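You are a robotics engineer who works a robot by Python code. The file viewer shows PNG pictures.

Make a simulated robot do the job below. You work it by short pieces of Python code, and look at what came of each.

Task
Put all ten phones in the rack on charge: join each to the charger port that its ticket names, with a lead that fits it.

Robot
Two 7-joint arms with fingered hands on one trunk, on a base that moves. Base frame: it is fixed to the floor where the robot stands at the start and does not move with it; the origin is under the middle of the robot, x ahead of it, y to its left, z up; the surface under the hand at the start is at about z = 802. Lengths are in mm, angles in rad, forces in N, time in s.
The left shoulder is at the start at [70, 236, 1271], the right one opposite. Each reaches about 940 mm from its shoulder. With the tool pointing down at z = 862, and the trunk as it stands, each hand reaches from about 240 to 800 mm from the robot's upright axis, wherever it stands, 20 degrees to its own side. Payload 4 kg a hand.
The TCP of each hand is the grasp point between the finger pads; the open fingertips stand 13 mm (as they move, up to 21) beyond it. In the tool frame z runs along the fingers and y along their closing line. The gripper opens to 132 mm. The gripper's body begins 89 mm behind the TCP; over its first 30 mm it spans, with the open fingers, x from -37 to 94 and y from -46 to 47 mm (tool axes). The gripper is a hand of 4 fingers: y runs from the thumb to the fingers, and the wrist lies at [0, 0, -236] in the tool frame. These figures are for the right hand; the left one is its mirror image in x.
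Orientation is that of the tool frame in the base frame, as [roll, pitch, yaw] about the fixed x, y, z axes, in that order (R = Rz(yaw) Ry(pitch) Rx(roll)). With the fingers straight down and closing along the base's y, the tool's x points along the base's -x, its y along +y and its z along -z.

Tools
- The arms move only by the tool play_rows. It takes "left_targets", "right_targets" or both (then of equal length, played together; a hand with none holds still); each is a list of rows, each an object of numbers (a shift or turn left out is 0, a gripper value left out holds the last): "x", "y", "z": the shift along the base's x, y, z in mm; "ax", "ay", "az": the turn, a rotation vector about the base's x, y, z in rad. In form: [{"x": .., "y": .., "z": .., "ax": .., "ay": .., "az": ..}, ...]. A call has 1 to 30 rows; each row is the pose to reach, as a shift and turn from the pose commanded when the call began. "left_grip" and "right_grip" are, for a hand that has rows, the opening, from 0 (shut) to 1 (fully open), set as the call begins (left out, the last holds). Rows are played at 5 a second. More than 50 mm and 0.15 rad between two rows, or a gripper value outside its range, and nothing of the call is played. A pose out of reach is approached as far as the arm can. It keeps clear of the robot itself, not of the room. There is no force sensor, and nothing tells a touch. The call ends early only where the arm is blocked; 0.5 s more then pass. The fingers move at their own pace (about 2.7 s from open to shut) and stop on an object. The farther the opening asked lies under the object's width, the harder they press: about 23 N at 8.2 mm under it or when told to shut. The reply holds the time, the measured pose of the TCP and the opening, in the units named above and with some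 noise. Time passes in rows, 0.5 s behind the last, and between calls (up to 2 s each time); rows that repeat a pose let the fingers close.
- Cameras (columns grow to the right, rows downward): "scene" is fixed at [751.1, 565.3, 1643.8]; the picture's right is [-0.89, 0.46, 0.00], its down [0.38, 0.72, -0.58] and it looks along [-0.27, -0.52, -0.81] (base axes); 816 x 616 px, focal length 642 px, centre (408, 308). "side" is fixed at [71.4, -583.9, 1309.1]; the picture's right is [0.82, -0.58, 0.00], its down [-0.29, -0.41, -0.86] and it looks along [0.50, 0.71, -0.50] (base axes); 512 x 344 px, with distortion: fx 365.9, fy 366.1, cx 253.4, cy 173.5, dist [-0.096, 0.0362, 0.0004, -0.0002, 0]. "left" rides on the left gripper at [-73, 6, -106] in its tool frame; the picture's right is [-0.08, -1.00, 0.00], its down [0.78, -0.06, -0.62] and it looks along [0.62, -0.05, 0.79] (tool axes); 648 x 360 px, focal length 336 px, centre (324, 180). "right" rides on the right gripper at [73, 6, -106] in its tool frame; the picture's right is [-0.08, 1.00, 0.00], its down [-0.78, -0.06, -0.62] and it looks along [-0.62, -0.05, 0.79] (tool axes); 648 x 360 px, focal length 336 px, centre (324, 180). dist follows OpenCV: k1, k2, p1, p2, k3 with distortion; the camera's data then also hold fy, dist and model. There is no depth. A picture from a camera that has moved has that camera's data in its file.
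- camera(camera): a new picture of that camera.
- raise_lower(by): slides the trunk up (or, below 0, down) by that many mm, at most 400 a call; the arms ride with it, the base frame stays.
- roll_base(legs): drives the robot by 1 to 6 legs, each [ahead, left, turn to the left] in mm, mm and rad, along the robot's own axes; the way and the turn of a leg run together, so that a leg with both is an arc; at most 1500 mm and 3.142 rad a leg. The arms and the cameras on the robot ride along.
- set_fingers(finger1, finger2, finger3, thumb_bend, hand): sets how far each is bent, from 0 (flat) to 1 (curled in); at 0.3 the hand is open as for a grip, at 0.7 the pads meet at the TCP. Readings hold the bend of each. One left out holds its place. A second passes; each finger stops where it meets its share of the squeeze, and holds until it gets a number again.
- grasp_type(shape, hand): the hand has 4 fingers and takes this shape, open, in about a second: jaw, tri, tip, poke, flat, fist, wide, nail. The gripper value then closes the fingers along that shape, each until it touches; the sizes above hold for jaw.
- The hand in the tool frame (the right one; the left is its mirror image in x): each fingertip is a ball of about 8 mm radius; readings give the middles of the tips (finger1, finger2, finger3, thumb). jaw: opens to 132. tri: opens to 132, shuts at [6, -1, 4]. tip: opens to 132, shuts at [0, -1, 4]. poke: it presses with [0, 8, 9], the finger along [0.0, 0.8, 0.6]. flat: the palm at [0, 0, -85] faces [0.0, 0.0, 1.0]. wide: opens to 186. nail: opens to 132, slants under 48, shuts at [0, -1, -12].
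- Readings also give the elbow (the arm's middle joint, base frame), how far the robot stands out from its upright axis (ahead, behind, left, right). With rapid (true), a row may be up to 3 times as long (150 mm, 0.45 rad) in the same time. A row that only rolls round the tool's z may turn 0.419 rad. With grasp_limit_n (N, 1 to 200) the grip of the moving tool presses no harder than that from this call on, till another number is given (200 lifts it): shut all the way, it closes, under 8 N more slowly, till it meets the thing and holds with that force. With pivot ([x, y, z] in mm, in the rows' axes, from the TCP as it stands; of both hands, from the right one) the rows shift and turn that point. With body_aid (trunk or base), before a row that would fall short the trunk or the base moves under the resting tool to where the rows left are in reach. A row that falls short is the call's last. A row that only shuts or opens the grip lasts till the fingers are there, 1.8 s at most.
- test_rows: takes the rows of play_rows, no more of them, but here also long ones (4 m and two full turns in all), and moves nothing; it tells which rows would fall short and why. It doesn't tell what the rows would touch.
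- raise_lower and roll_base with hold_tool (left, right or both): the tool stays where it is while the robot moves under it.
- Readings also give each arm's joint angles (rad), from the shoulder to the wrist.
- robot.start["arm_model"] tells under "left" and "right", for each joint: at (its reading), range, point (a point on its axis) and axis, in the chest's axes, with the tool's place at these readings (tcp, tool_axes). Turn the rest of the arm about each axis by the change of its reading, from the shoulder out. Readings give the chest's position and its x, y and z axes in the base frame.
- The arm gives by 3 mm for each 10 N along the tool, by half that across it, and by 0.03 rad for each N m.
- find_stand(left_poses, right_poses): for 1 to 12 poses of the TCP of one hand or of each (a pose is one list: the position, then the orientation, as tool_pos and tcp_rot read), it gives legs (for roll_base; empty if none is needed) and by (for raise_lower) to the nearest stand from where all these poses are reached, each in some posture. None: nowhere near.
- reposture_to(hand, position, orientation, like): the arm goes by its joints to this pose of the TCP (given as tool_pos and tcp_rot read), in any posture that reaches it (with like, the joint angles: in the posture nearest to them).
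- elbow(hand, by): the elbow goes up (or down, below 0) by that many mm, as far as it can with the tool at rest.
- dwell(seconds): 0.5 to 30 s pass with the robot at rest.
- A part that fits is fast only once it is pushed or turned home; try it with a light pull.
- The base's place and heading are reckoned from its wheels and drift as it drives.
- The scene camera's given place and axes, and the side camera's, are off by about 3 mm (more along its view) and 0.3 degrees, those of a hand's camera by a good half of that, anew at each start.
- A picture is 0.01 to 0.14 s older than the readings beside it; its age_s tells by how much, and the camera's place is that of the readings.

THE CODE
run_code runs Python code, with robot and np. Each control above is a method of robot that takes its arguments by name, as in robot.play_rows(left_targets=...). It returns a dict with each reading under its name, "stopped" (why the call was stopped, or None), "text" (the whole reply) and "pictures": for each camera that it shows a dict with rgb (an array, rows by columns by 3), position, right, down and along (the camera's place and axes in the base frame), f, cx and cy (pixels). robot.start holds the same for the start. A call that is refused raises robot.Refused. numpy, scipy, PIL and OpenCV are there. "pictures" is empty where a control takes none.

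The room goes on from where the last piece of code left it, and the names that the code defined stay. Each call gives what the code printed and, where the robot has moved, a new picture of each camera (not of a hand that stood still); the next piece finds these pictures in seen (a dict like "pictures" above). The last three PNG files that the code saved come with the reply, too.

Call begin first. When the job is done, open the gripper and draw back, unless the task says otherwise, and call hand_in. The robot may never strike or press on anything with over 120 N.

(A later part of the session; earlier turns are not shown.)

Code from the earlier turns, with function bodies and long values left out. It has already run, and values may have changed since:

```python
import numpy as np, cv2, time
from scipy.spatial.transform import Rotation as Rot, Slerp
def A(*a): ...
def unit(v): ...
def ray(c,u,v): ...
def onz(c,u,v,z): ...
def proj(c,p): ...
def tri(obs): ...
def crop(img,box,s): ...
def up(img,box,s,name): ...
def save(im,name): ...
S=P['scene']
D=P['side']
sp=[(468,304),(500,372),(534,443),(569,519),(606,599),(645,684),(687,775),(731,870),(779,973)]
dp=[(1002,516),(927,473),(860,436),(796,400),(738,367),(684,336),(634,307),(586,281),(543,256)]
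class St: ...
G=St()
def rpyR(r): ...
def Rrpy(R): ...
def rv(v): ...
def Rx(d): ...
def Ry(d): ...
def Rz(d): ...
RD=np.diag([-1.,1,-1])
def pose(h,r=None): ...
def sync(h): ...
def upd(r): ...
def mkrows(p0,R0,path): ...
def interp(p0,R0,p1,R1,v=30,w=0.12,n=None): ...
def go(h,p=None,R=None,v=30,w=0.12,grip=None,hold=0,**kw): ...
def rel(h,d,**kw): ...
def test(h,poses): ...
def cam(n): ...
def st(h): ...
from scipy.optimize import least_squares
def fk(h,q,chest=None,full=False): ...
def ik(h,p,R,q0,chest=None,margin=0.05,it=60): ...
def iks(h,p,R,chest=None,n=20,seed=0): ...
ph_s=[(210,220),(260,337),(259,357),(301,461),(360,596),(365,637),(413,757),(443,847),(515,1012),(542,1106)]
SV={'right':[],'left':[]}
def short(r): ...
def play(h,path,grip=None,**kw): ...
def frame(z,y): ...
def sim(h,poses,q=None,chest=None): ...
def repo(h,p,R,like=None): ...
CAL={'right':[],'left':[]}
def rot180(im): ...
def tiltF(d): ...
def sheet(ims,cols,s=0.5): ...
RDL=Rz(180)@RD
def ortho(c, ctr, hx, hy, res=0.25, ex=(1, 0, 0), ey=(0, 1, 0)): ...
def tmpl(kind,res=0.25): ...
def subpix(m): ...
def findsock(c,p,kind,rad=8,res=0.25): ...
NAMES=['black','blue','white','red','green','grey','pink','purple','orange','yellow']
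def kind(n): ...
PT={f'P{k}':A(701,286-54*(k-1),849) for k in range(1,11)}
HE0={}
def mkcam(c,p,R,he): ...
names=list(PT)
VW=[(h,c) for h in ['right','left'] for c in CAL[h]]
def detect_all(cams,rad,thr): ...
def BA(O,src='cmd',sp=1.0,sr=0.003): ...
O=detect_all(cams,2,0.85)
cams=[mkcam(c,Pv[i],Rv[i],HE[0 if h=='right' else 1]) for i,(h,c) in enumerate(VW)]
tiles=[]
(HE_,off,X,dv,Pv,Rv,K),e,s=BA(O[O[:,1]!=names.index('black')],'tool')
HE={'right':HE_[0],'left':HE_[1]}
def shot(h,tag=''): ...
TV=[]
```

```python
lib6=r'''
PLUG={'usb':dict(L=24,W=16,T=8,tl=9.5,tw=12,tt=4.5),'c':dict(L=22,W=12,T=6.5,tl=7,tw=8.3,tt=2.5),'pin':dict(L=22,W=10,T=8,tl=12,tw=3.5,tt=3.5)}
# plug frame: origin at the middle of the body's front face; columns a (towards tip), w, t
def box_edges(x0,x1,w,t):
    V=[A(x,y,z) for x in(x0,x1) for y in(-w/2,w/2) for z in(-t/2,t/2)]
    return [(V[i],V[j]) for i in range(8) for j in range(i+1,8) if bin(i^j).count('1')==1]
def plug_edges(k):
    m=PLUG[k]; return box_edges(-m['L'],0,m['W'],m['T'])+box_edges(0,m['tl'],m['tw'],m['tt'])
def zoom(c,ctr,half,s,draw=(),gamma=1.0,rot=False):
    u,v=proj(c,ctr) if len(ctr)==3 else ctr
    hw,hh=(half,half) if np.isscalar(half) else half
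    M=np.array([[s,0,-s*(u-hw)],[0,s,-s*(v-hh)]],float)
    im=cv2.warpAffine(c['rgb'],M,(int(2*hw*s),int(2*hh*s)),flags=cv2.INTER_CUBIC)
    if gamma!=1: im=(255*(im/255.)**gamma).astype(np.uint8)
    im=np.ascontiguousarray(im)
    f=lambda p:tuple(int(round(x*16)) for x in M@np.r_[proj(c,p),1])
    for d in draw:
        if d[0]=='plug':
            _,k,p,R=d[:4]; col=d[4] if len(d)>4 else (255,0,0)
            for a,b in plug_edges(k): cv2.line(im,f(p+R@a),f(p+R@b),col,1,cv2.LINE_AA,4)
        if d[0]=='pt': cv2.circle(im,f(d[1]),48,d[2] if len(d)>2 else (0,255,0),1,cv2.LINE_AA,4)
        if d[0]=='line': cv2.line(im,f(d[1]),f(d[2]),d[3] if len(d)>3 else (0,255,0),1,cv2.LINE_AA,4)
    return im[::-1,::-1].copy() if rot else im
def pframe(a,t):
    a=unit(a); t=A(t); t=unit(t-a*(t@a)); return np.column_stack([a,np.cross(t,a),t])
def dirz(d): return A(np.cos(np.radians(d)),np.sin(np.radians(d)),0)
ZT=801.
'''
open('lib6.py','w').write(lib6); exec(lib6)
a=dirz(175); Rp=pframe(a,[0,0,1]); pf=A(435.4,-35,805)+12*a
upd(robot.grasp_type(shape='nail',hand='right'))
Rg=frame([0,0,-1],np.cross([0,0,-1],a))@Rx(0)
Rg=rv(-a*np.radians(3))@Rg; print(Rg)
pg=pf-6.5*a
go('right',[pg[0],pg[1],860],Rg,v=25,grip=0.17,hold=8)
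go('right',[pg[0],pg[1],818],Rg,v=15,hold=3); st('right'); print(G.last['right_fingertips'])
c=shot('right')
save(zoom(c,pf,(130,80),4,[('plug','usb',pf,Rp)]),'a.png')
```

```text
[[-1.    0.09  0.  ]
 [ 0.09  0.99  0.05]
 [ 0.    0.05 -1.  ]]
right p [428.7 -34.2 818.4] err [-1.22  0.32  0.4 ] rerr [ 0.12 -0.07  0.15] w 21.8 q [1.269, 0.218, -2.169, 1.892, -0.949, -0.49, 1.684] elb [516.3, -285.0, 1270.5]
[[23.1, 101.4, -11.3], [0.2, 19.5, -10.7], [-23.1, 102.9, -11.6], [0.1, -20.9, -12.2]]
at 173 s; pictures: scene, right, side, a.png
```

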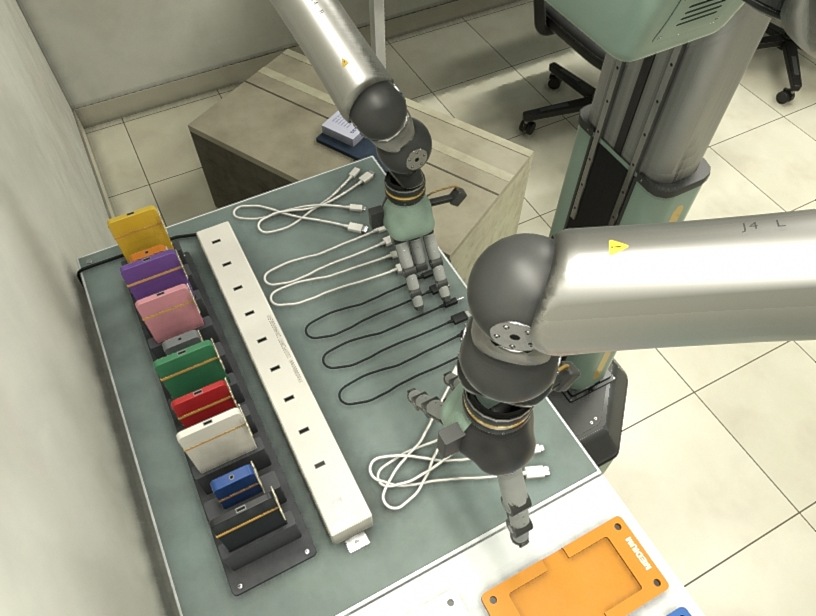

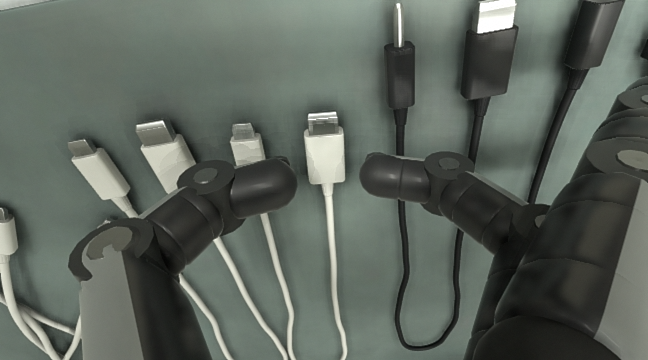

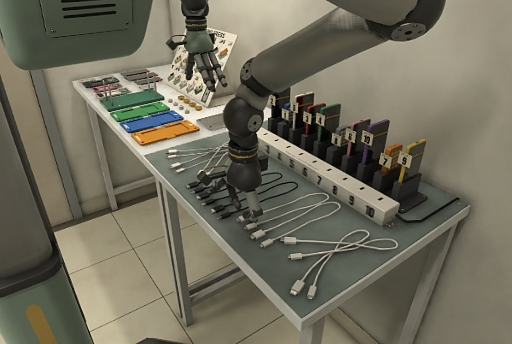

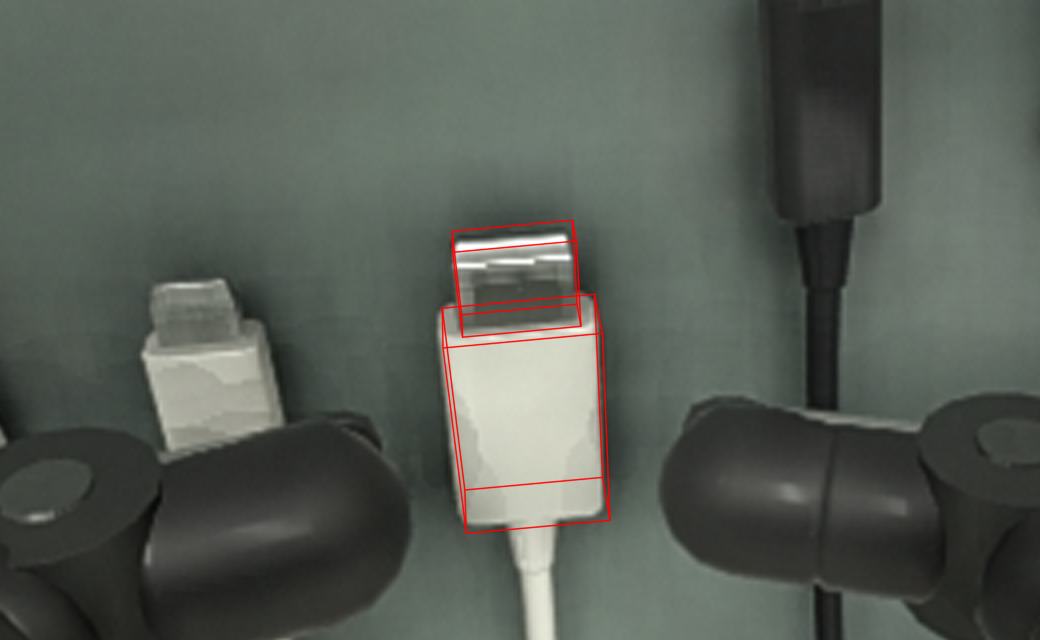

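```python
ims=[]
for z in [808,805,803,801]:
    go('right',[pg[0]+0.5,pg[1]+2,z],Rg,v=4,hold=2); st('right'); print(G.last['right_fingertips'])
    c=shot('right'); ims.append(zoom(c,(324,170),(110,60),3))
save(sheet(ims,2,1),'a.png')
```

```text
right p [428.7 -31.2 809. ] err [-1.72  1.32  1.  ] rerr [ 0.12 -0.07  0.15] w 21.8 q [1.262, 0.202, -2.194, 1.864, -0.92, -0.489, 1.672] elb [515.8, -280.7, 1267.3]
[[23.1, 101.4, -11.3], [0.2, 19.5, -10.7], [-23.1, 102.9, -11.6], [0.1, -20.9, -12.2]]
right p [429.9 -33.1 806.1] err [-0.52 -0.58  1.1 ] rerr [-0.   -0.17  0.15] w 22.1 q [1.257, 0.201, -2.196, 1.854, -0.915, -0.489, 1.663] elb [515.0, -279.0, 1264.4]
[[23.1, 101.4, -11.3], [0.2, 19.5, -10.7], [-23.1, 102.9, -11.6], [0.1, -20.9, -12.2]]
right p [429.2 -31.9 804.8] err [-1.22  0.62  1.8 ] rerr [-0.17 -0.1   0.15] w 22.2 q [1.255, 0.199, -2.196, 1.848, -0.916, -0.487, 1.663] elb [511.9, -275.9, 1265.2]
[[23.1, 101.4, -11.3], [0.2, 19.5, -10.7], [-23.1, 102.9, -11.6], [-0.4, -20.0, -12.6]]
right p [429.4 -31.4 804.5] err [-1.02  1.12  3.5 ] rerr [-0.28 -0.03  0.1 ] w 22.4 q [1.253, 0.194, -2.194, 1.845, -0.922, -0.483, 1.665] elb [512.7, -275.2, 1266.2]
[[23.1, 101.4, -11.3], [0.2, 19.5, -10.7], [-23.1, 102.9, -11.6], [0.0, -21.3, -13.8]]
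at 177 s; pictures: scene, right, side, a.png
```

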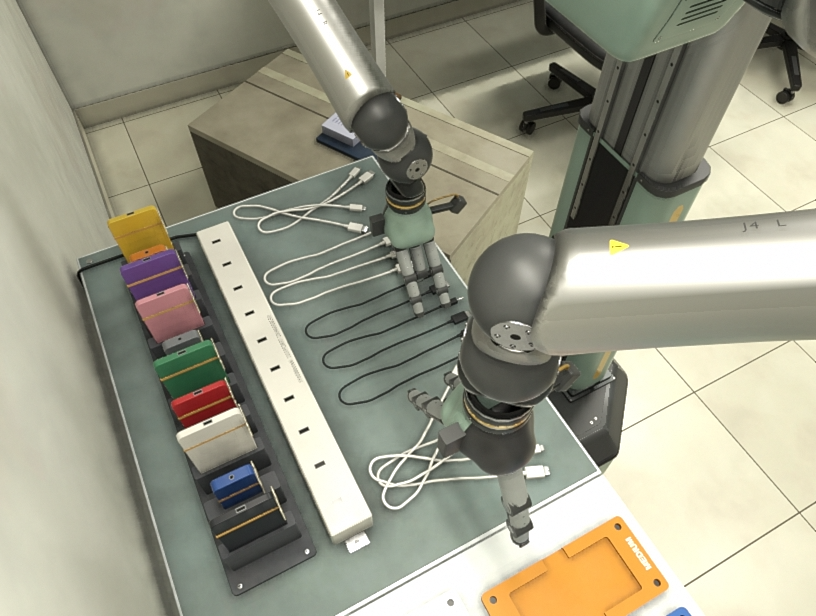

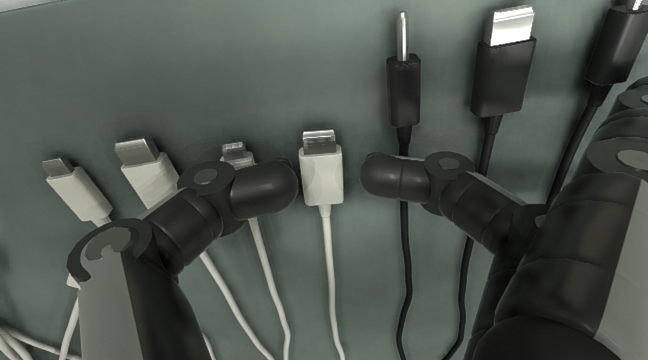

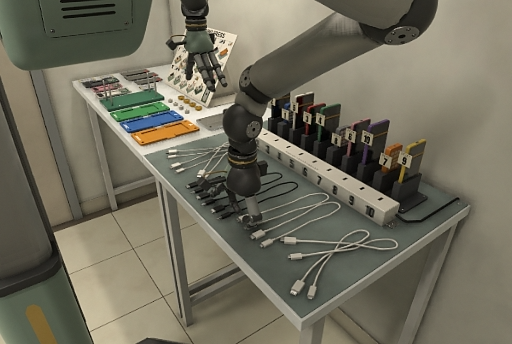

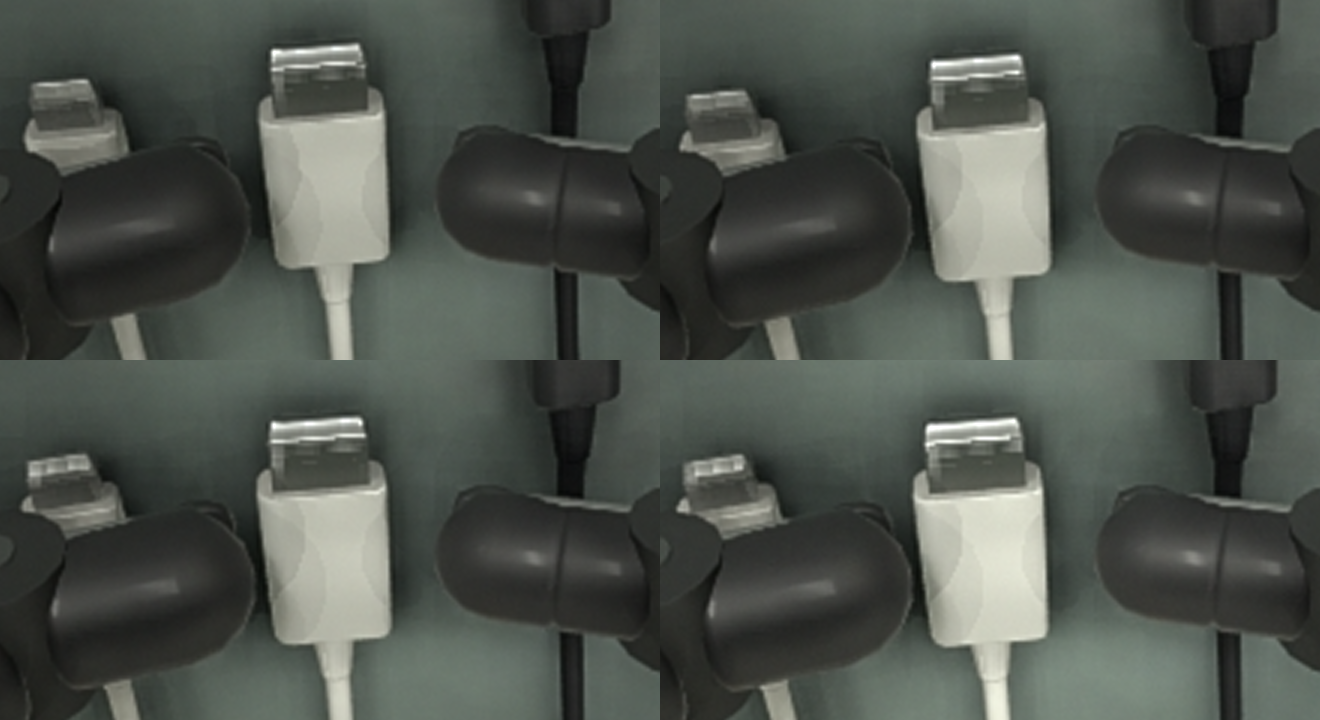

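```python
go('right',[pg[0]+0.5,pg[1]+2,803.5],Rg,v=4)
go('right',[pg[0]+0.5,pg[1]-3,805],Rg,v=1.2,grip=0.26,hold=2); st('right')
c=shot('right'); ims=[zoom(c,(324,170),(110,60),3)]
go('right',[pg[0]+0.5,pg[1]-3,820],Rg,v=6)
go('right',[pg[0]+0.5,pg[1],820],Rg,v=6,grip=0.17,hold=4)
for z in [806,803,801]:
    go('right',[pg[0]+0.5,pg[1],z],Rg,v=4,hold=2); st('right'); print(G.last['right_fingertips'])
    c=shot('right'); ims.append(zoom(c,(324,170),(110,60),3))
save(sheet(ims,2,1),'a.png')
```

```text
right p [429.7 -36.9 808.6] err [-0.72  0.62  3.6 ] rerr [-0.28 -0.03  0.1 ] w 35.3 q [1.26, 0.213, -2.196, 1.864, -0.922, -0.489, 1.663] elb [513.6, -283.4, 1268.1]
right p [430.  -35.3 806.8] err [-0.42 -0.78  0.8 ] rerr [ 0.18 -0.07  0.15] w 22.2 q [1.251, 0.216, -2.189, 1.859, -0.918, -0.492, 1.651] elb [512.2, -287.5, 1262.3]
[[22.2, 101.3, -10.2], [1.2, 18.8, -11.1], [-22.8, 101.9, -12.3], [-0.5, -21.8, -13.5]]
right p [429.  -35.7 805.8] err [-1.42 -1.18  2.8 ] rerr [-0.17 -0.1  -0.02] w 22.4 q [1.248, 0.211, -2.187, 1.852, -0.922, -0.492, 1.651] elb [511.1, -284.2, 1264.1]
[[22.2, 101.3, -10.2], [1.2, 18.8, -11.1], [-22.8, 101.9, -12.3], [0.1, -20.1, -14.6]]
right p [430.  -34.5 804.4] err [-0.42  0.02  3.4 ] rerr [-0.16 -0.04  0.15] w 22.5 q [1.248, 0.208, -2.185, 1.85, -0.925, -0.49, 1.655] elb [512.5, -282.3, 1265.8]
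[[22.2, 101.3, -10.2], [1.2, 18.8, -11.1], [-22.8, 101.9, -12.3], [0.1, -19.7, -13.3]]
at 184 s; pictures: scene, side, a.png
```

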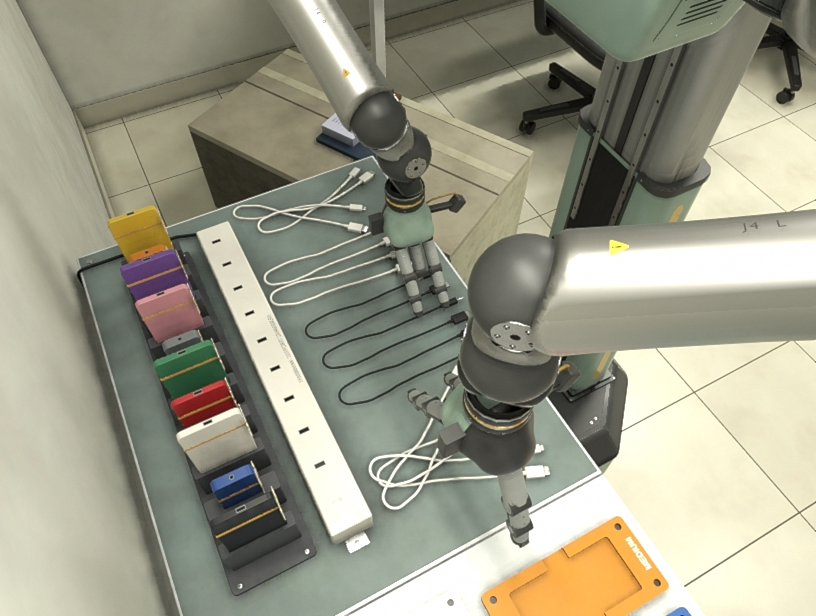

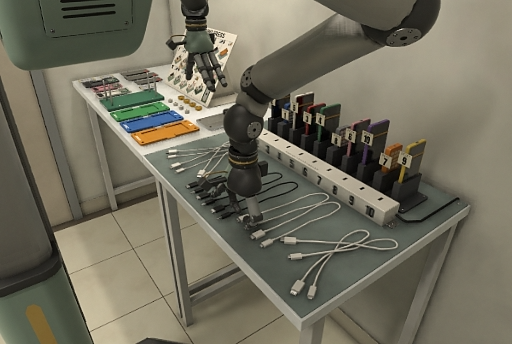

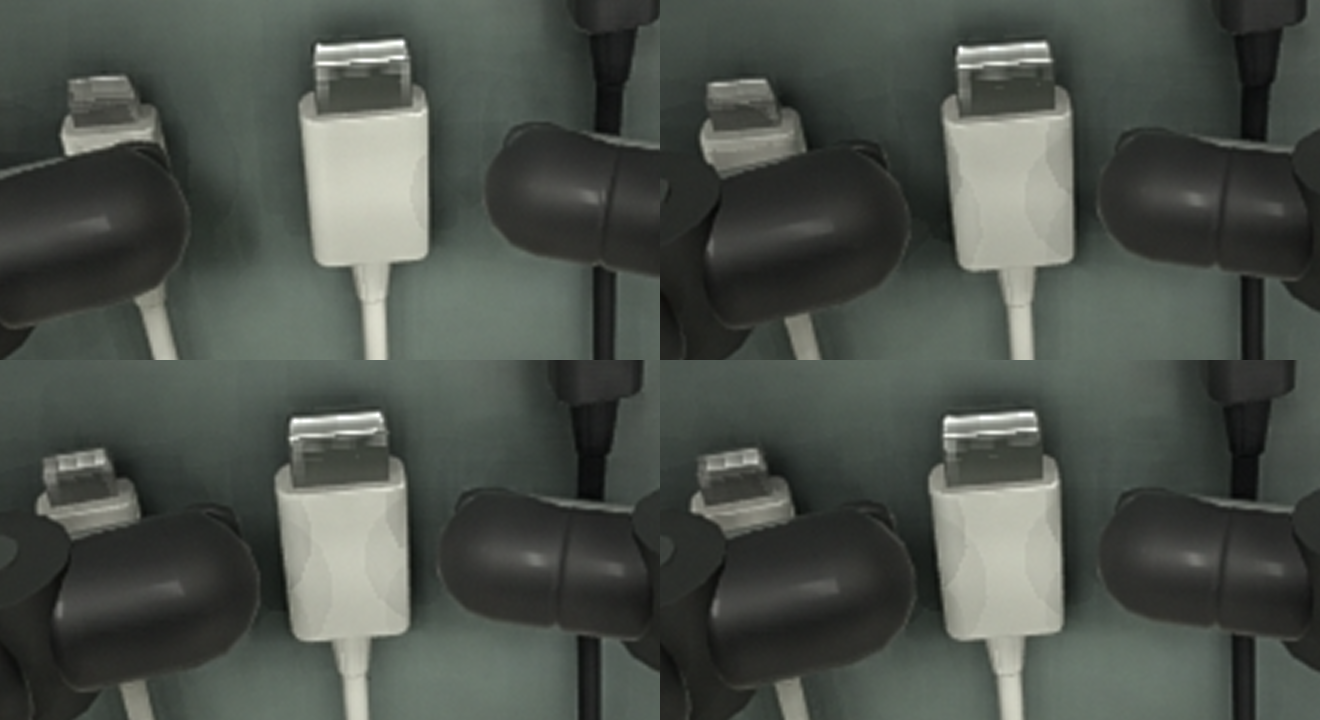

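```python
ims=[]
for dy in [5,10]:
    go('right',[pg[0]+1,pg[1]+dy,801],Rg,v=1.5,hold=2); st('right'); print(G.last['right_fingertips'])
    c=shot('right'); ims.append(zoom(c,(324,170),(110,60),3))
save(sheet(ims,2,1),'a.png')
```

```text
right p [429.3 -29.6 805.6] err [-1.62 -0.08  4.6 ] rerr [-0.39 -0.02  0.21] w 23.4 q [1.246, 0.194, -2.178, 1.84, -0.941, -0.487, 1.665] elb [510.9, -277.7, 1264.1]
[[22.2, 101.3, -10.2], [1.2, 18.8, -11.1], [-22.8, 101.9, -12.3], [0.8, -22.8, -11.6]]
right p [429.6 -24.6 804.2] err [-1.32 -0.08  3.2 ] rerr [-0.22 -0.1   0.1 ] w 22.4 q [1.239, 0.183, -2.175, 1.827, -0.939, -0.487, 1.665] elb [512.7, -273.0, 1259.0]
[[22.1, 100.7, -11.1], [1.2, 18.8, -11.1], [-22.8, 101.9, -12.3], [0.8, -22.8, -11.6]]
at 188 s; pictures: scene, right, side, a.png
```

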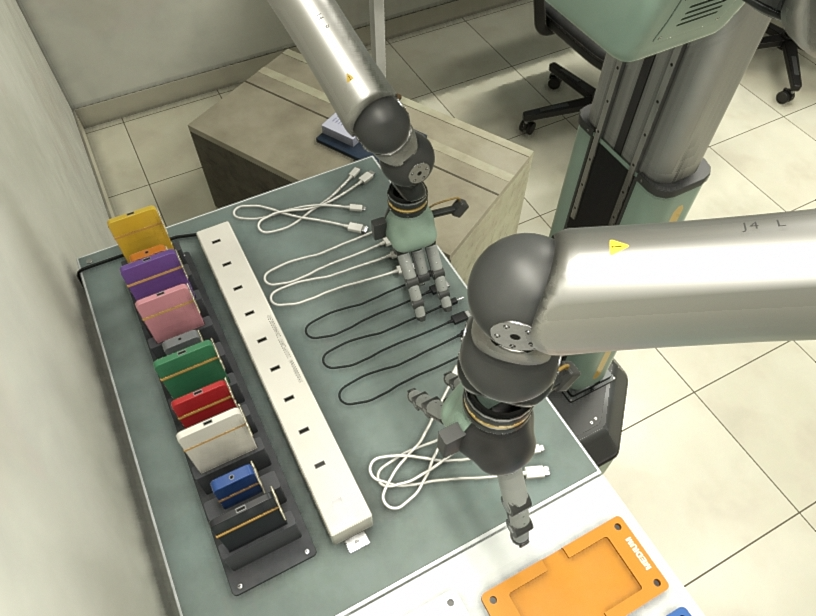

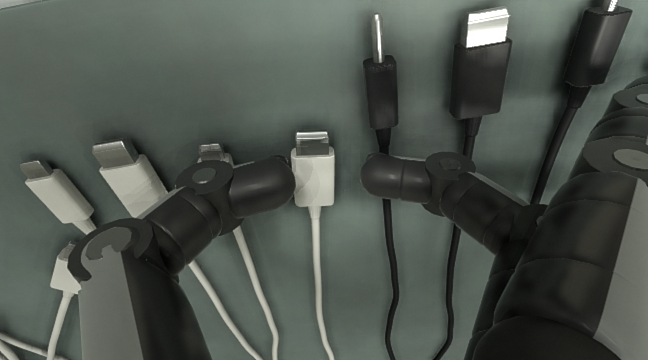

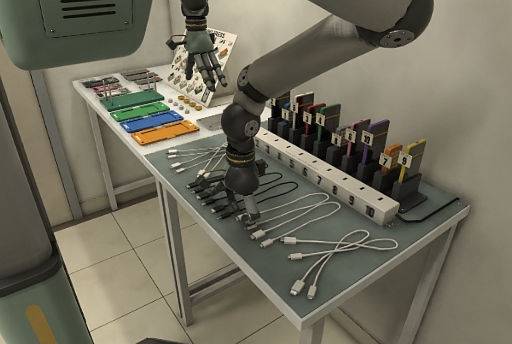

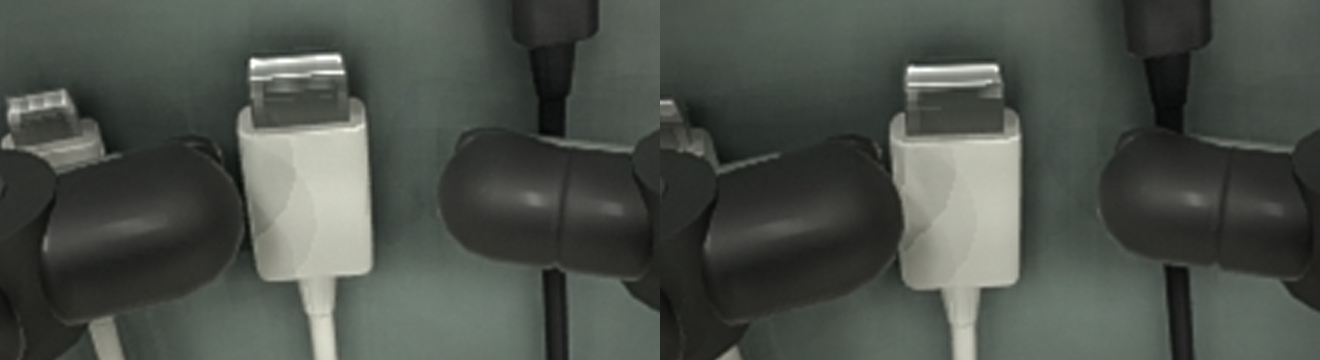

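```python
ims=[]
go('right',[pg[0]+1,pg[1]+8,801],Rg,v=0.5,grip=0,hold=6,grasp_limit_n=5); st('right'); print(G.last['right_fingertips'])
c=shot('right'); ims.append(zoom(c,(324,170),(110,60),3))
rel('right',[0,0,24],v=8,hold=1); st('right'); print(G.last['right_fingertips'])
c=shot('right'); ims.append(zoom(c,(324,170),(110,60),3))
save(sheet(ims,2,1),'a.png')
```

```text
right p [428.9 -24.7 803.3] err [-2.02  1.82  2.3 ] rerr [ 0.81 -0.13 -0.08] w 9.8 q [1.246, 0.195, -2.189, 1.84, -0.904, -0.49, 1.653] elb [514.2, -277.8, 1265.3]
[[22.7, 89.1, -1.1], [-0.7, 11.5, -11.9], [-23.5, 89.6, -1.8], [-0.1, -17.5, -12.3]]
right p [429.1 -26.4 825.2] err [-1.82  0.12  0.2 ] rerr [ 0.06 -0.12  0.15] w 9.0 q [1.281, 0.201, -2.159, 1.897, -0.97, -0.48, 1.712] elb [517.7, -281.0, 1274.4]
[[23.1, 90.6, -3.1], [0.3, 11.3, -10.1], [-22.7, 87.1, -1.9], [1.0, -16.0, -12.0]]
at 192 s; pictures: scene, right, side, a.png
```

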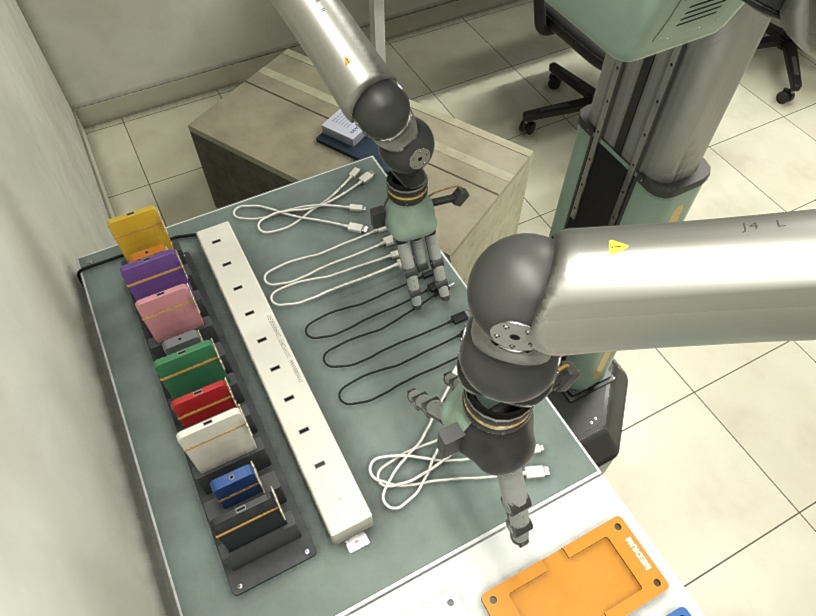

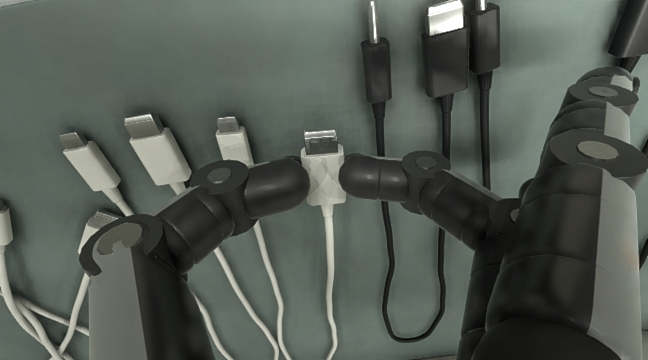

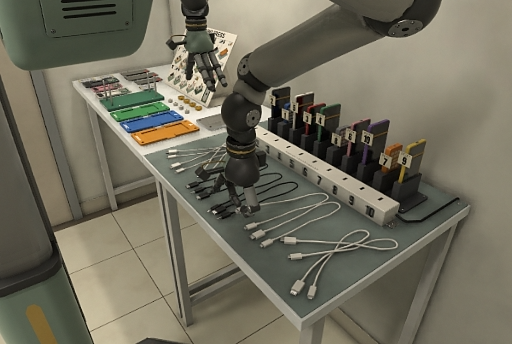

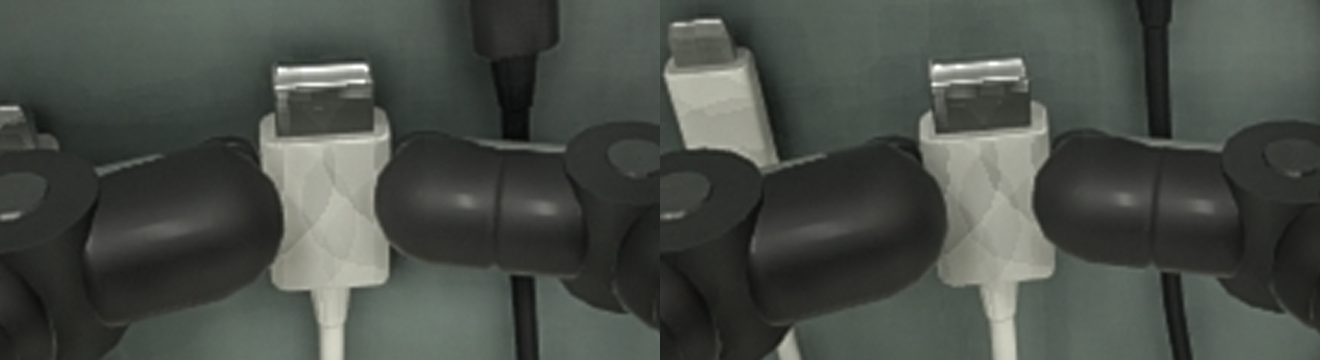

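```python
go('right',[450,-20,860],Rg,v=8)
go('right',[490,-10,940],Rg,v=12,hold=3); st('right'); print(G.last['right_fingertips'])
c=shot('right')
p,R=c['tool']
pin=A(7.5,-2,-5); Rin=pframe([1,0,0],[0,0,-1])
save(zoom(c,(324,170),(60,50),8,[('plug','usb',p+R@pin,R@Rin)]),'a.png')
up(cam('side')['rgb'],(150,100,400,300),4,'b.png')
```

```text
right p [489.4 -10.  940.4] err [-0.6  0.   0.4] rerr [ 0.07 -0.01  0.15] w 8.8 q [1.536, 0.218, -2.002, 1.99, -1.124, -0.223, 1.813] elb [532.7, -286.9, 1367.4]
[[22.7, 82.5, 1.2], [0.4, 11.0, -11.1], [-22.2, 83.7, 0.8], [1.0, -16.0, -12.0]]
at 196 s; pictures: scene, right, side, a.png, b.png
```

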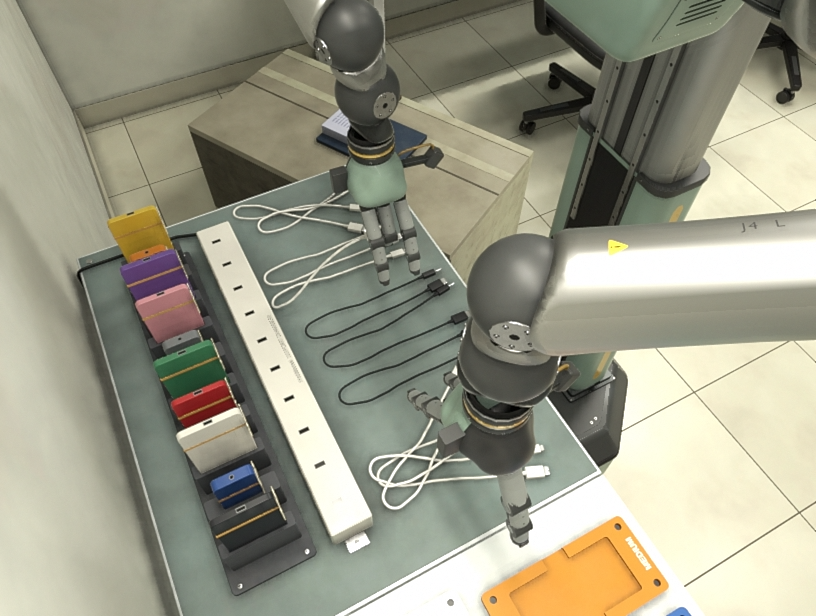

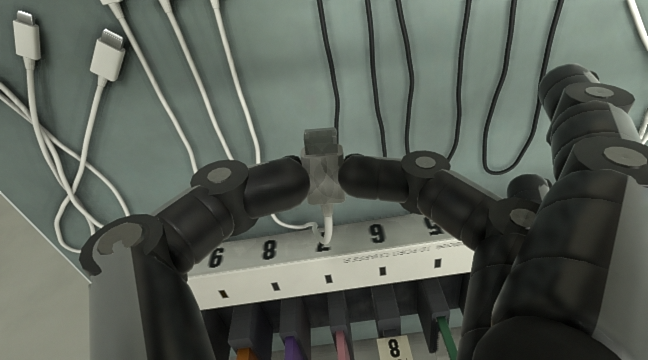

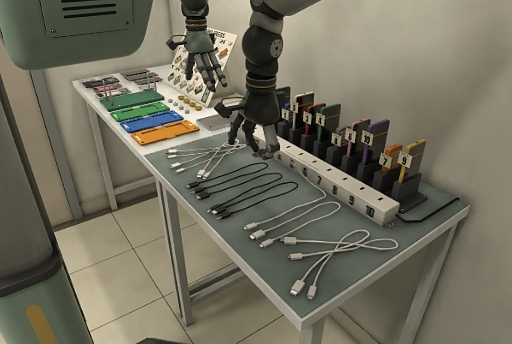

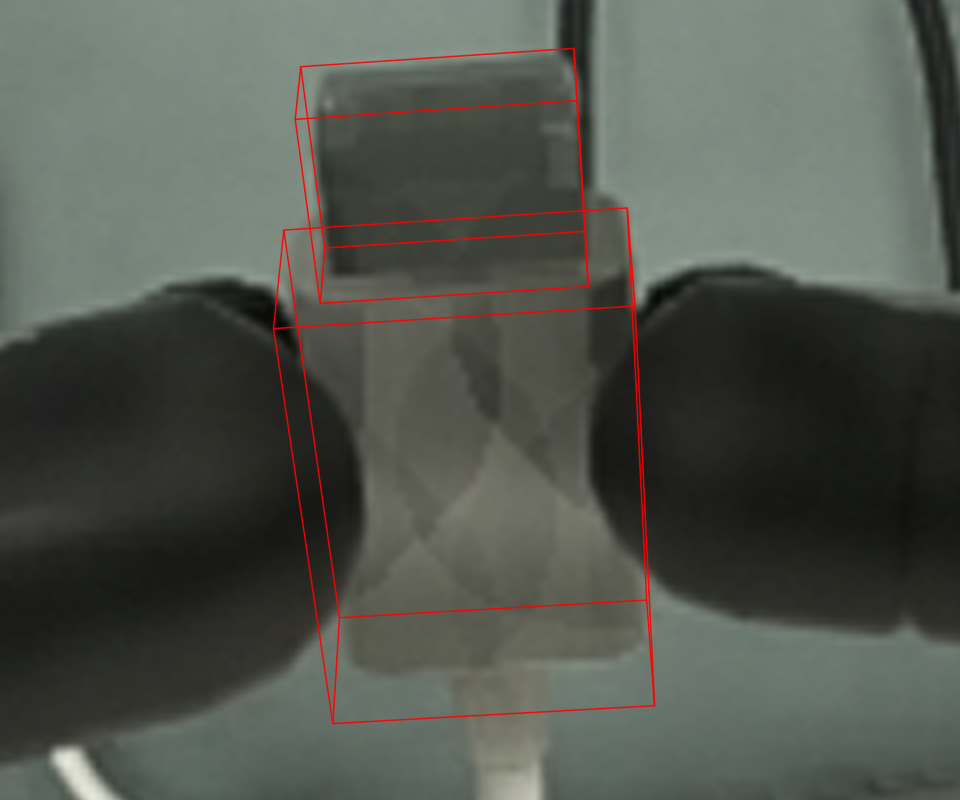

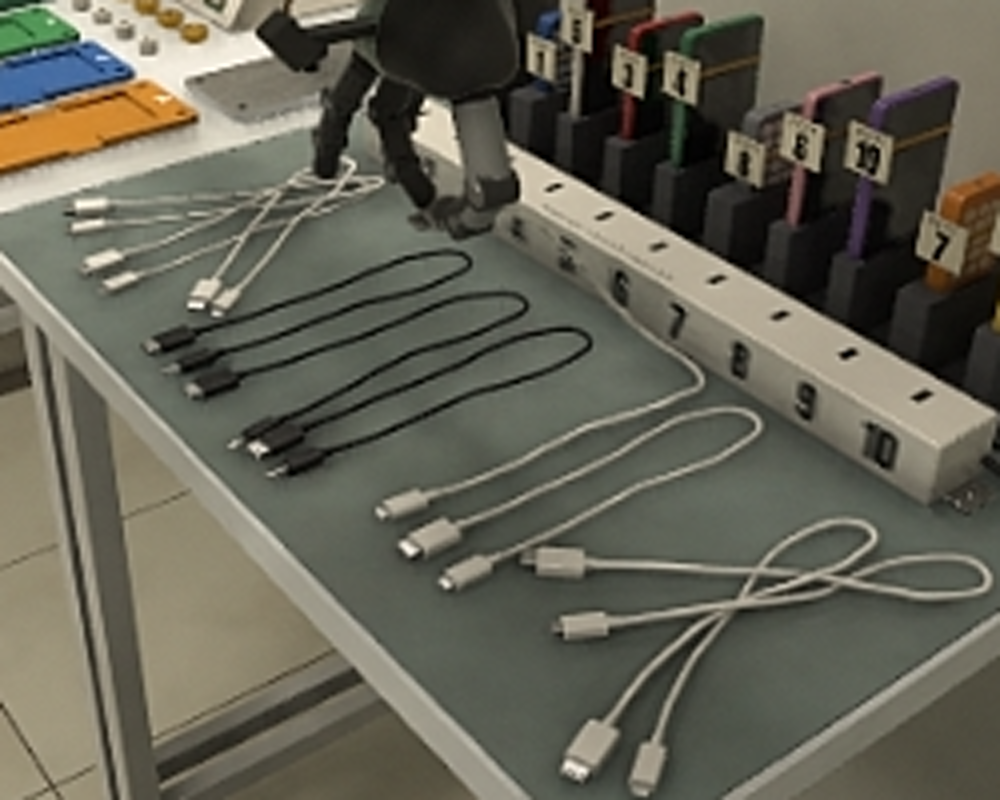

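```python
AL=25.
def Rrecv(h,adeg,al=None):
    al=AL if al is None else al
    ph=adeg-al if h=='left' else adeg+al
    return frame(dirz(ph),[0,0,-1])
def Rgive(h,adeg,side=1):   # side=1: camera on the tip side
    a=dirz(adeg)*side*(1 if h=='right' else -1)
    return frame([0,0,-1],np.cross([0,0,-1],a))
def Rfin(h,al=None):
    al=AL if al is None else al
    return Ry(-al)@(RD if h=='right' else RDL)
ph=A(530,60,945)
for ad in [-75,-60,-45]:
    print(ad,sim('right',[([510,20,945],Rgive('right',240)),(ph,Rgive('right',ad))]))
    Rr_=Rrecv('left',ad)
    print(sim('left',[(ph-Rr_[:,2]*150+A(0,0,30),Rr_),(ph,Rr_),([660,73,920],Rfin('left')),([697,73,865],Rfin('left'))]))
    print(test('left',[(ph-Rr_[:,2]*150+A(0,0,30),Rr_),(ph,Rr_),([660,73,920],Rfin('left')),([697,73,865],Rfin('left'))]))
```

```text
-75 [(np.float64(0.0), [1.65, 0.04, -2.1, 1.84, -1.04, -0.05, 0.72]), (np.float64(0.0), [1.73, -0.12, -2.19, 1.7, -0.92, 0.08, -0.04])]
[(np.float64(0.202), [0.91, 0.82, -1.6, 1.01, -1.06, 1.46, 2.98]), (np.float64(0.0), [0.5, 0.6, -0.92, 1.13, -1.25, 0.9, 2.98]), (np.float64(1.156), [0.88, -0.38, 2.55, 1.5, -1.45, -1.44, 2.98]), (np.float64(1.234), [0.81, -0.38, 2.55, 1.61, -1.45, -1.45, 2.98])]
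left hand would fall short: row 1, 2, 3 (row 1: joint 3, 5 at its end (1 is at the shoulder); short by 104.0 mm and 1.833 rad; another posture of the arm reaches the last pose; with body_aid the robot looks for a place from which the rows are in reach)
left fingertips at the last pose, as now bent (base frame): [[673.0, -28.0, 864.0], [700.0, -1.0, 859.0], [714.0, -29.0, 884.0], [699.0, 148.0, 860.0]]
-60 [(np.float64(0.0), [1.65, 0.04, -2.1, 1.84, -1.04, -0.05, 0.72]), (np.float64(0.0), [1.76, -0.14, -2.23, 1.71, -0.87, 0.1, -0.28])]
[(np.float64(0.0), [1.03, 0.95, -2.43, 1.35, 1.19, 0.99, -1.73]), (np.float64(0.0), [1.04, 0.68, -2.46, 1.42, 1.04, 0.69, -1.9]), (np.float64(0.001), [0.21, 0.16, -0.48, 1.81, -0.62, -1.52, -0.45]), (np.float64(0.0), [0.34, 0.23, -0.64, 1.57, -0.52, -1.31, -0.4])]
every row is in reach
left fingertips at the last pose, as now bent (base frame): [[673.0, -28.0, 864.0], [700.0, -1.0, 859.0], [714.0, -29.0, 884.0], [699.0, 148.0, 860.0]]
-45 [(np.float64(0.0), [1.65, 0.04, -2.1, 1.84, -1.04, -0.05, 0.72]), (np.float64(0.0), [1.79, -0.16, -2.26, 1.71, -0.83, 0.12, -0.51])]
[(np.float64(0.001), [1.02, 1.06, -2.54, 1.64, 1.16, 0.72, -2.02]), (np.float64(0.0), [0.96, 0.74, -2.42, 1.58, 1.06, 0.44, -2.07]), (np.float64(0.001), [0.18, 0.18, -0.58, 1.83, -0.11, -1.52, -0.86]), (np.float64(0.0), [0.25, 0.16, -0.59, 1.59, -0.1, -1.35, -0.86])]
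every row is in reach
left fingertips at the last pose, as now bent (base frame): [[673.0, -28.0, 864.0], [700.0, -1.0, 859.0], [714.0, -29.0, 884.0], [699.0, 148.0, 860.0]]
at 196 s; pictures: scene, side
```

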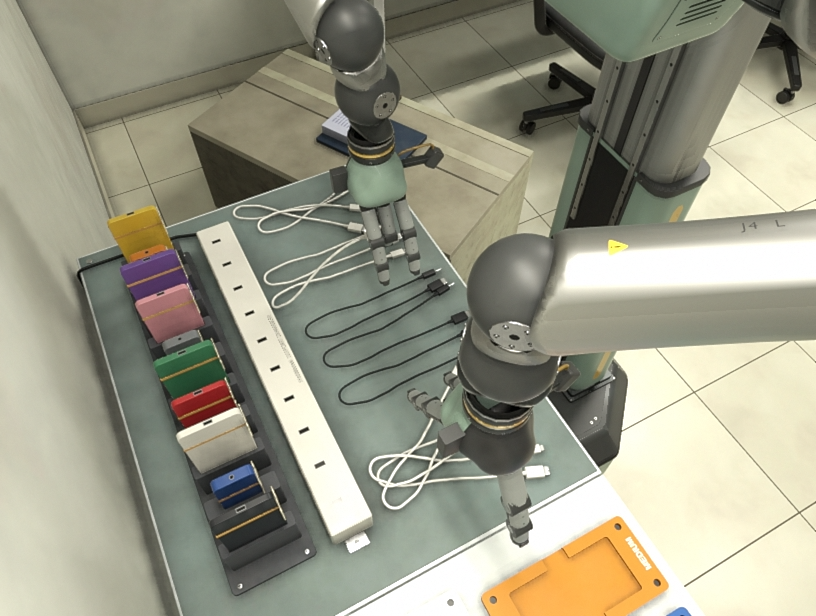

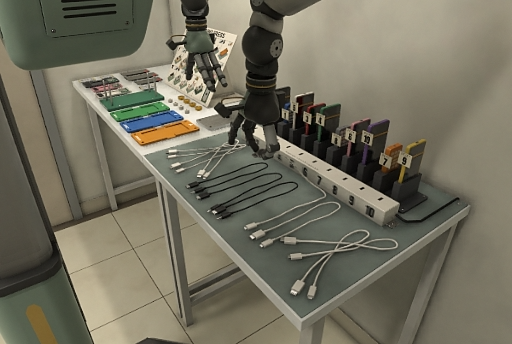

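```python
lib7=r'''
def Rdown(ydeg): return frame([0,0,-1],dirz(ydeg))
def route(h,wps,v=30,w=0.12,grip=None,hold=0,check=True,**kw):
    wps=[(A(p),R) for p,R in wps]
    if check:
        tx=test(h,wps)
        if not tx.startswith('every row'): print(tx); raise RuntimeError('route not in reach')
    p0,R0=G.cmd[h]; path=[]
    for p,R in wps:
        path+=interp(p0,R0,p,R,v,w); p0,R0=p,R
    path+=[path[-1]]*hold
    return play(h,path,grip,**kw)
'''
open('lib7.py','w').write(lib7); exec(lib7)
ad=-50; ph=A(530,50,945)
Rr_=Rrecv('left',ad); phi=ad-AL
route('left',[([540,370,1000],Rdown(-170)),([520,350,1000],Rdown(phi+180)),(ph-Rr_[:,2]*200+A(0,0,20),Rr_)],v=35,grip=0.3)
st('left')
route('right',[([510,20,945],Rgive('right',240)),(ph,Rgive('right',ad))],v=15,w=0.08,hold=3); st('right'); print(G.last['right_fingertips'])
c=shot('right');c2=shot('left')
up(cam('scene')['rgb'],(220,140,580,520),3,'b.png')
```

```text
left p [479.7 242.9 963.5] err [ 1.46 -0.29 -1.5 ] rerr [-0.45  0.18 -0.01] w 39.9 q [0.651, 1.197, -1.943, 1.529, 0.82, 1.037, -2.072] elb [274.0, 548.1, 1262.0]
right p [528.7  48.2 944.9] err [-1.3 -1.8 -0.1] rerr [-0.25  0.21 -0.19] w 8.8 q [1.744, -0.108, -2.227, 1.74, -0.881, 0.065, -0.452] elb [531.9, -173.1, 1439.8]
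[[22.7, 82.5, 1.2], [0.4, 11.0, -11.1], [-22.2, 83.7, 0.8], [1.0, -16.0, -12.0]]
at 213 s; pictures: scene, right, left, side, b.png
```

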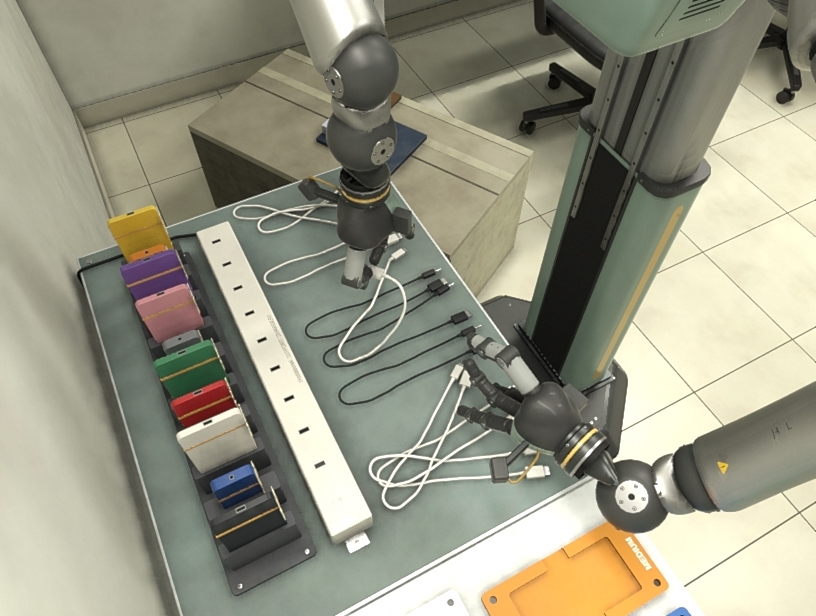

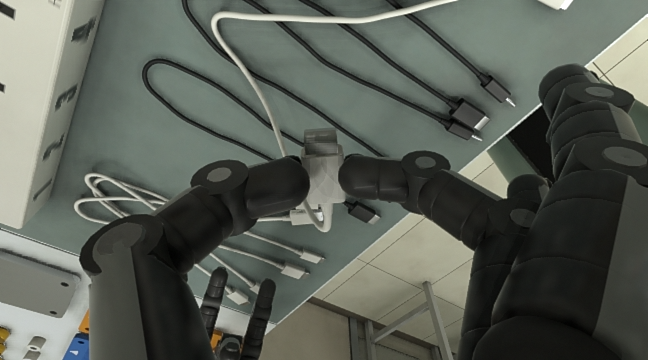

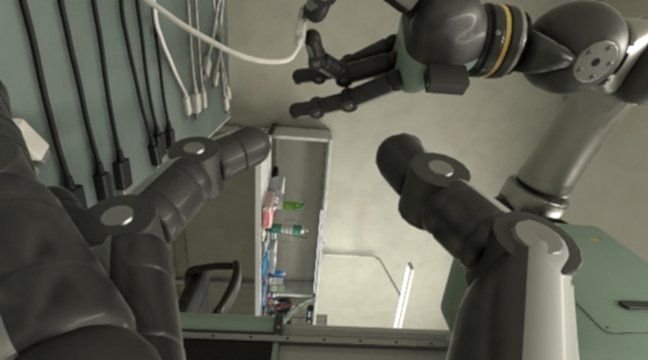

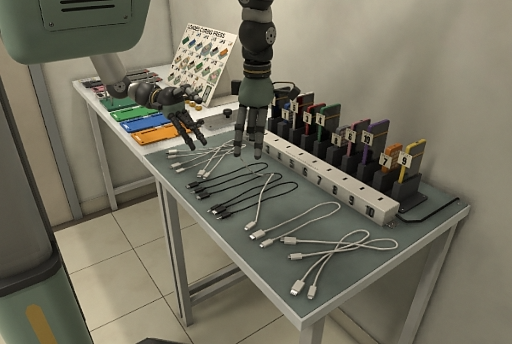

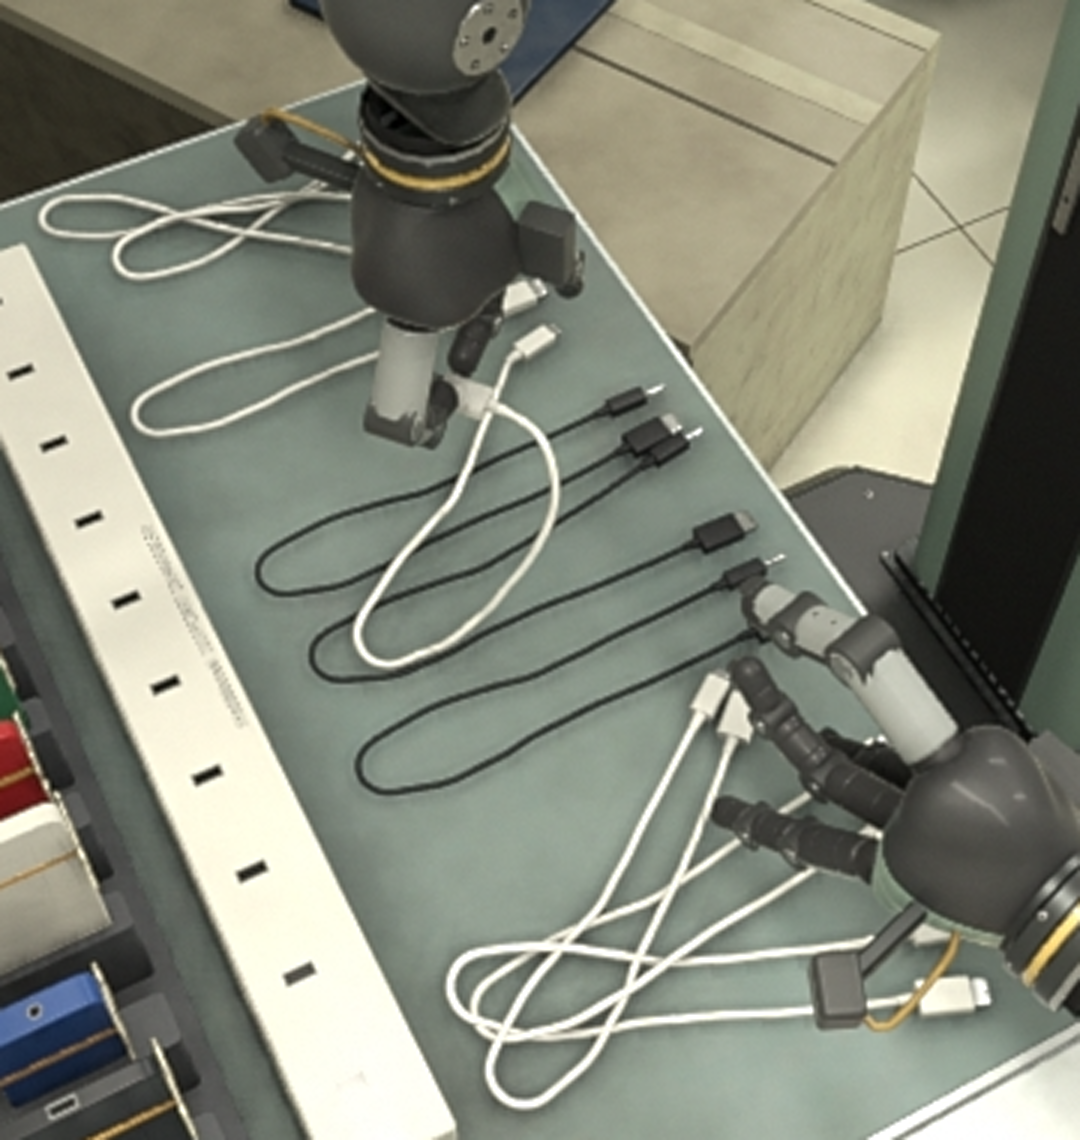

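```python
lib8=r'''
def pnp(c,X,uv,sp=1.0,sr=0.002,spx=0.15):
    X=np.array(X); uv=np.array(uv); R0=np.column_stack([c['right'],c['down'],c['along']]); p0=A(c['position'])
    def mk(x):
        d=dict(c); d['position']=p0+x[:3]; d['right'],d['down'],d['along']=(rv(x[3:]/300)@R0).T; return d
    f=lambda x:np.r_[((proj(mk(x),X)-uv)/spx).ravel(),x[:3]/sp,x[3:]/300/sr]
    s=least_squares(f,np.zeros(6),loss='soft_l1',f_scale=2); d=mk(s.x)
    return d,np.linalg.norm(proj(d,X)-uv,axis=1),s.x
FIX={}
def fcam(n):
    c=cam(n); c.update({k:FIX[n][k] for k in('position','right','down','along')}); return c
'''
open('lib8.py','w').write(lib8); exec(lib8)
Xs=[PT[f'P{k}'] for k in range(10,1,-1)]+[PT[n] for n in NAMES[::-1]]
uvs=[(60+(a[0]+.5)/3-.5,140+(a[1]+.5)/3-.5) for a in sp+ph_s]
Sc,e,x=pnp(S,Xs,uvs,sp=4,sr=0.007,spx=0.3); print(e,x)
Xd=[PT[f'P{k}'] for k in range(10,0,-1)]; uvd=[(130+(a[0]+.5)/4-.5,70+(a[1]+.5)/4-.5) for a in dp+[(502,233)]]
Dc,e,x=pnp(D,Xd,uvd,sp=4,sr=0.007,spx=0.3); print(e,x)
FIX['scene']=Sc; FIX['side']=Dc
pg_,Rg_=pose('right'); a=dirz(ad)
pinch=pg_+Rg_@A(-13.5,-1.5,-2.5)
tgt=pinch-Rr_@A(0,-1,4.5)
go('left',tgt-Rr_[:,2]*70,Rr_,v=20,hold=3); st('left')
c=shot('right');c2=shot('left')
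pin=A(6.5,-1.5,-2.5); pp=c['tool'][0]+c['tool'][1]@pin; RP=c['tool'][1]@Rin
save(np.hstack([zoom(c,pp-10*a,(45,45),8,[('plug','usb',pp,RP)]),zoom(c2,pp-10*a,(45,45),8,[('plug','usb',pp,RP)])]),'a.png')
up(cam('scene')['rgb'],(280,180,520,440),4,'b.png')
```

```text
[0.25 0.17 0.27 0.16 0.16 0.2  0.12 0.45 0.24 0.11 0.38 0.14 0.03 0.4  0.15 0.22 0.19 0.22 1.46] [-6.84  0.31 -0.44  2.7  -0.01 -0.77]
[0.15 0.33 0.21 0.18 0.16 0.06 0.14 0.15 0.09 0.09] [-0.14 -0.46 -0.9  -0.76  0.58 -0.47]
left p [502.3 132.1 944.8] err [ 0.36  0.6  -1.58] rerr [-0.45  0.18 -0.01] w 39.9 q [0.698, 1.007, -1.974, 1.581, 0.695, 0.812, -2.215] elb [315.4, 514.0, 1229.4]
at 215 s; pictures: scene, left, side, a.png, b.png
```

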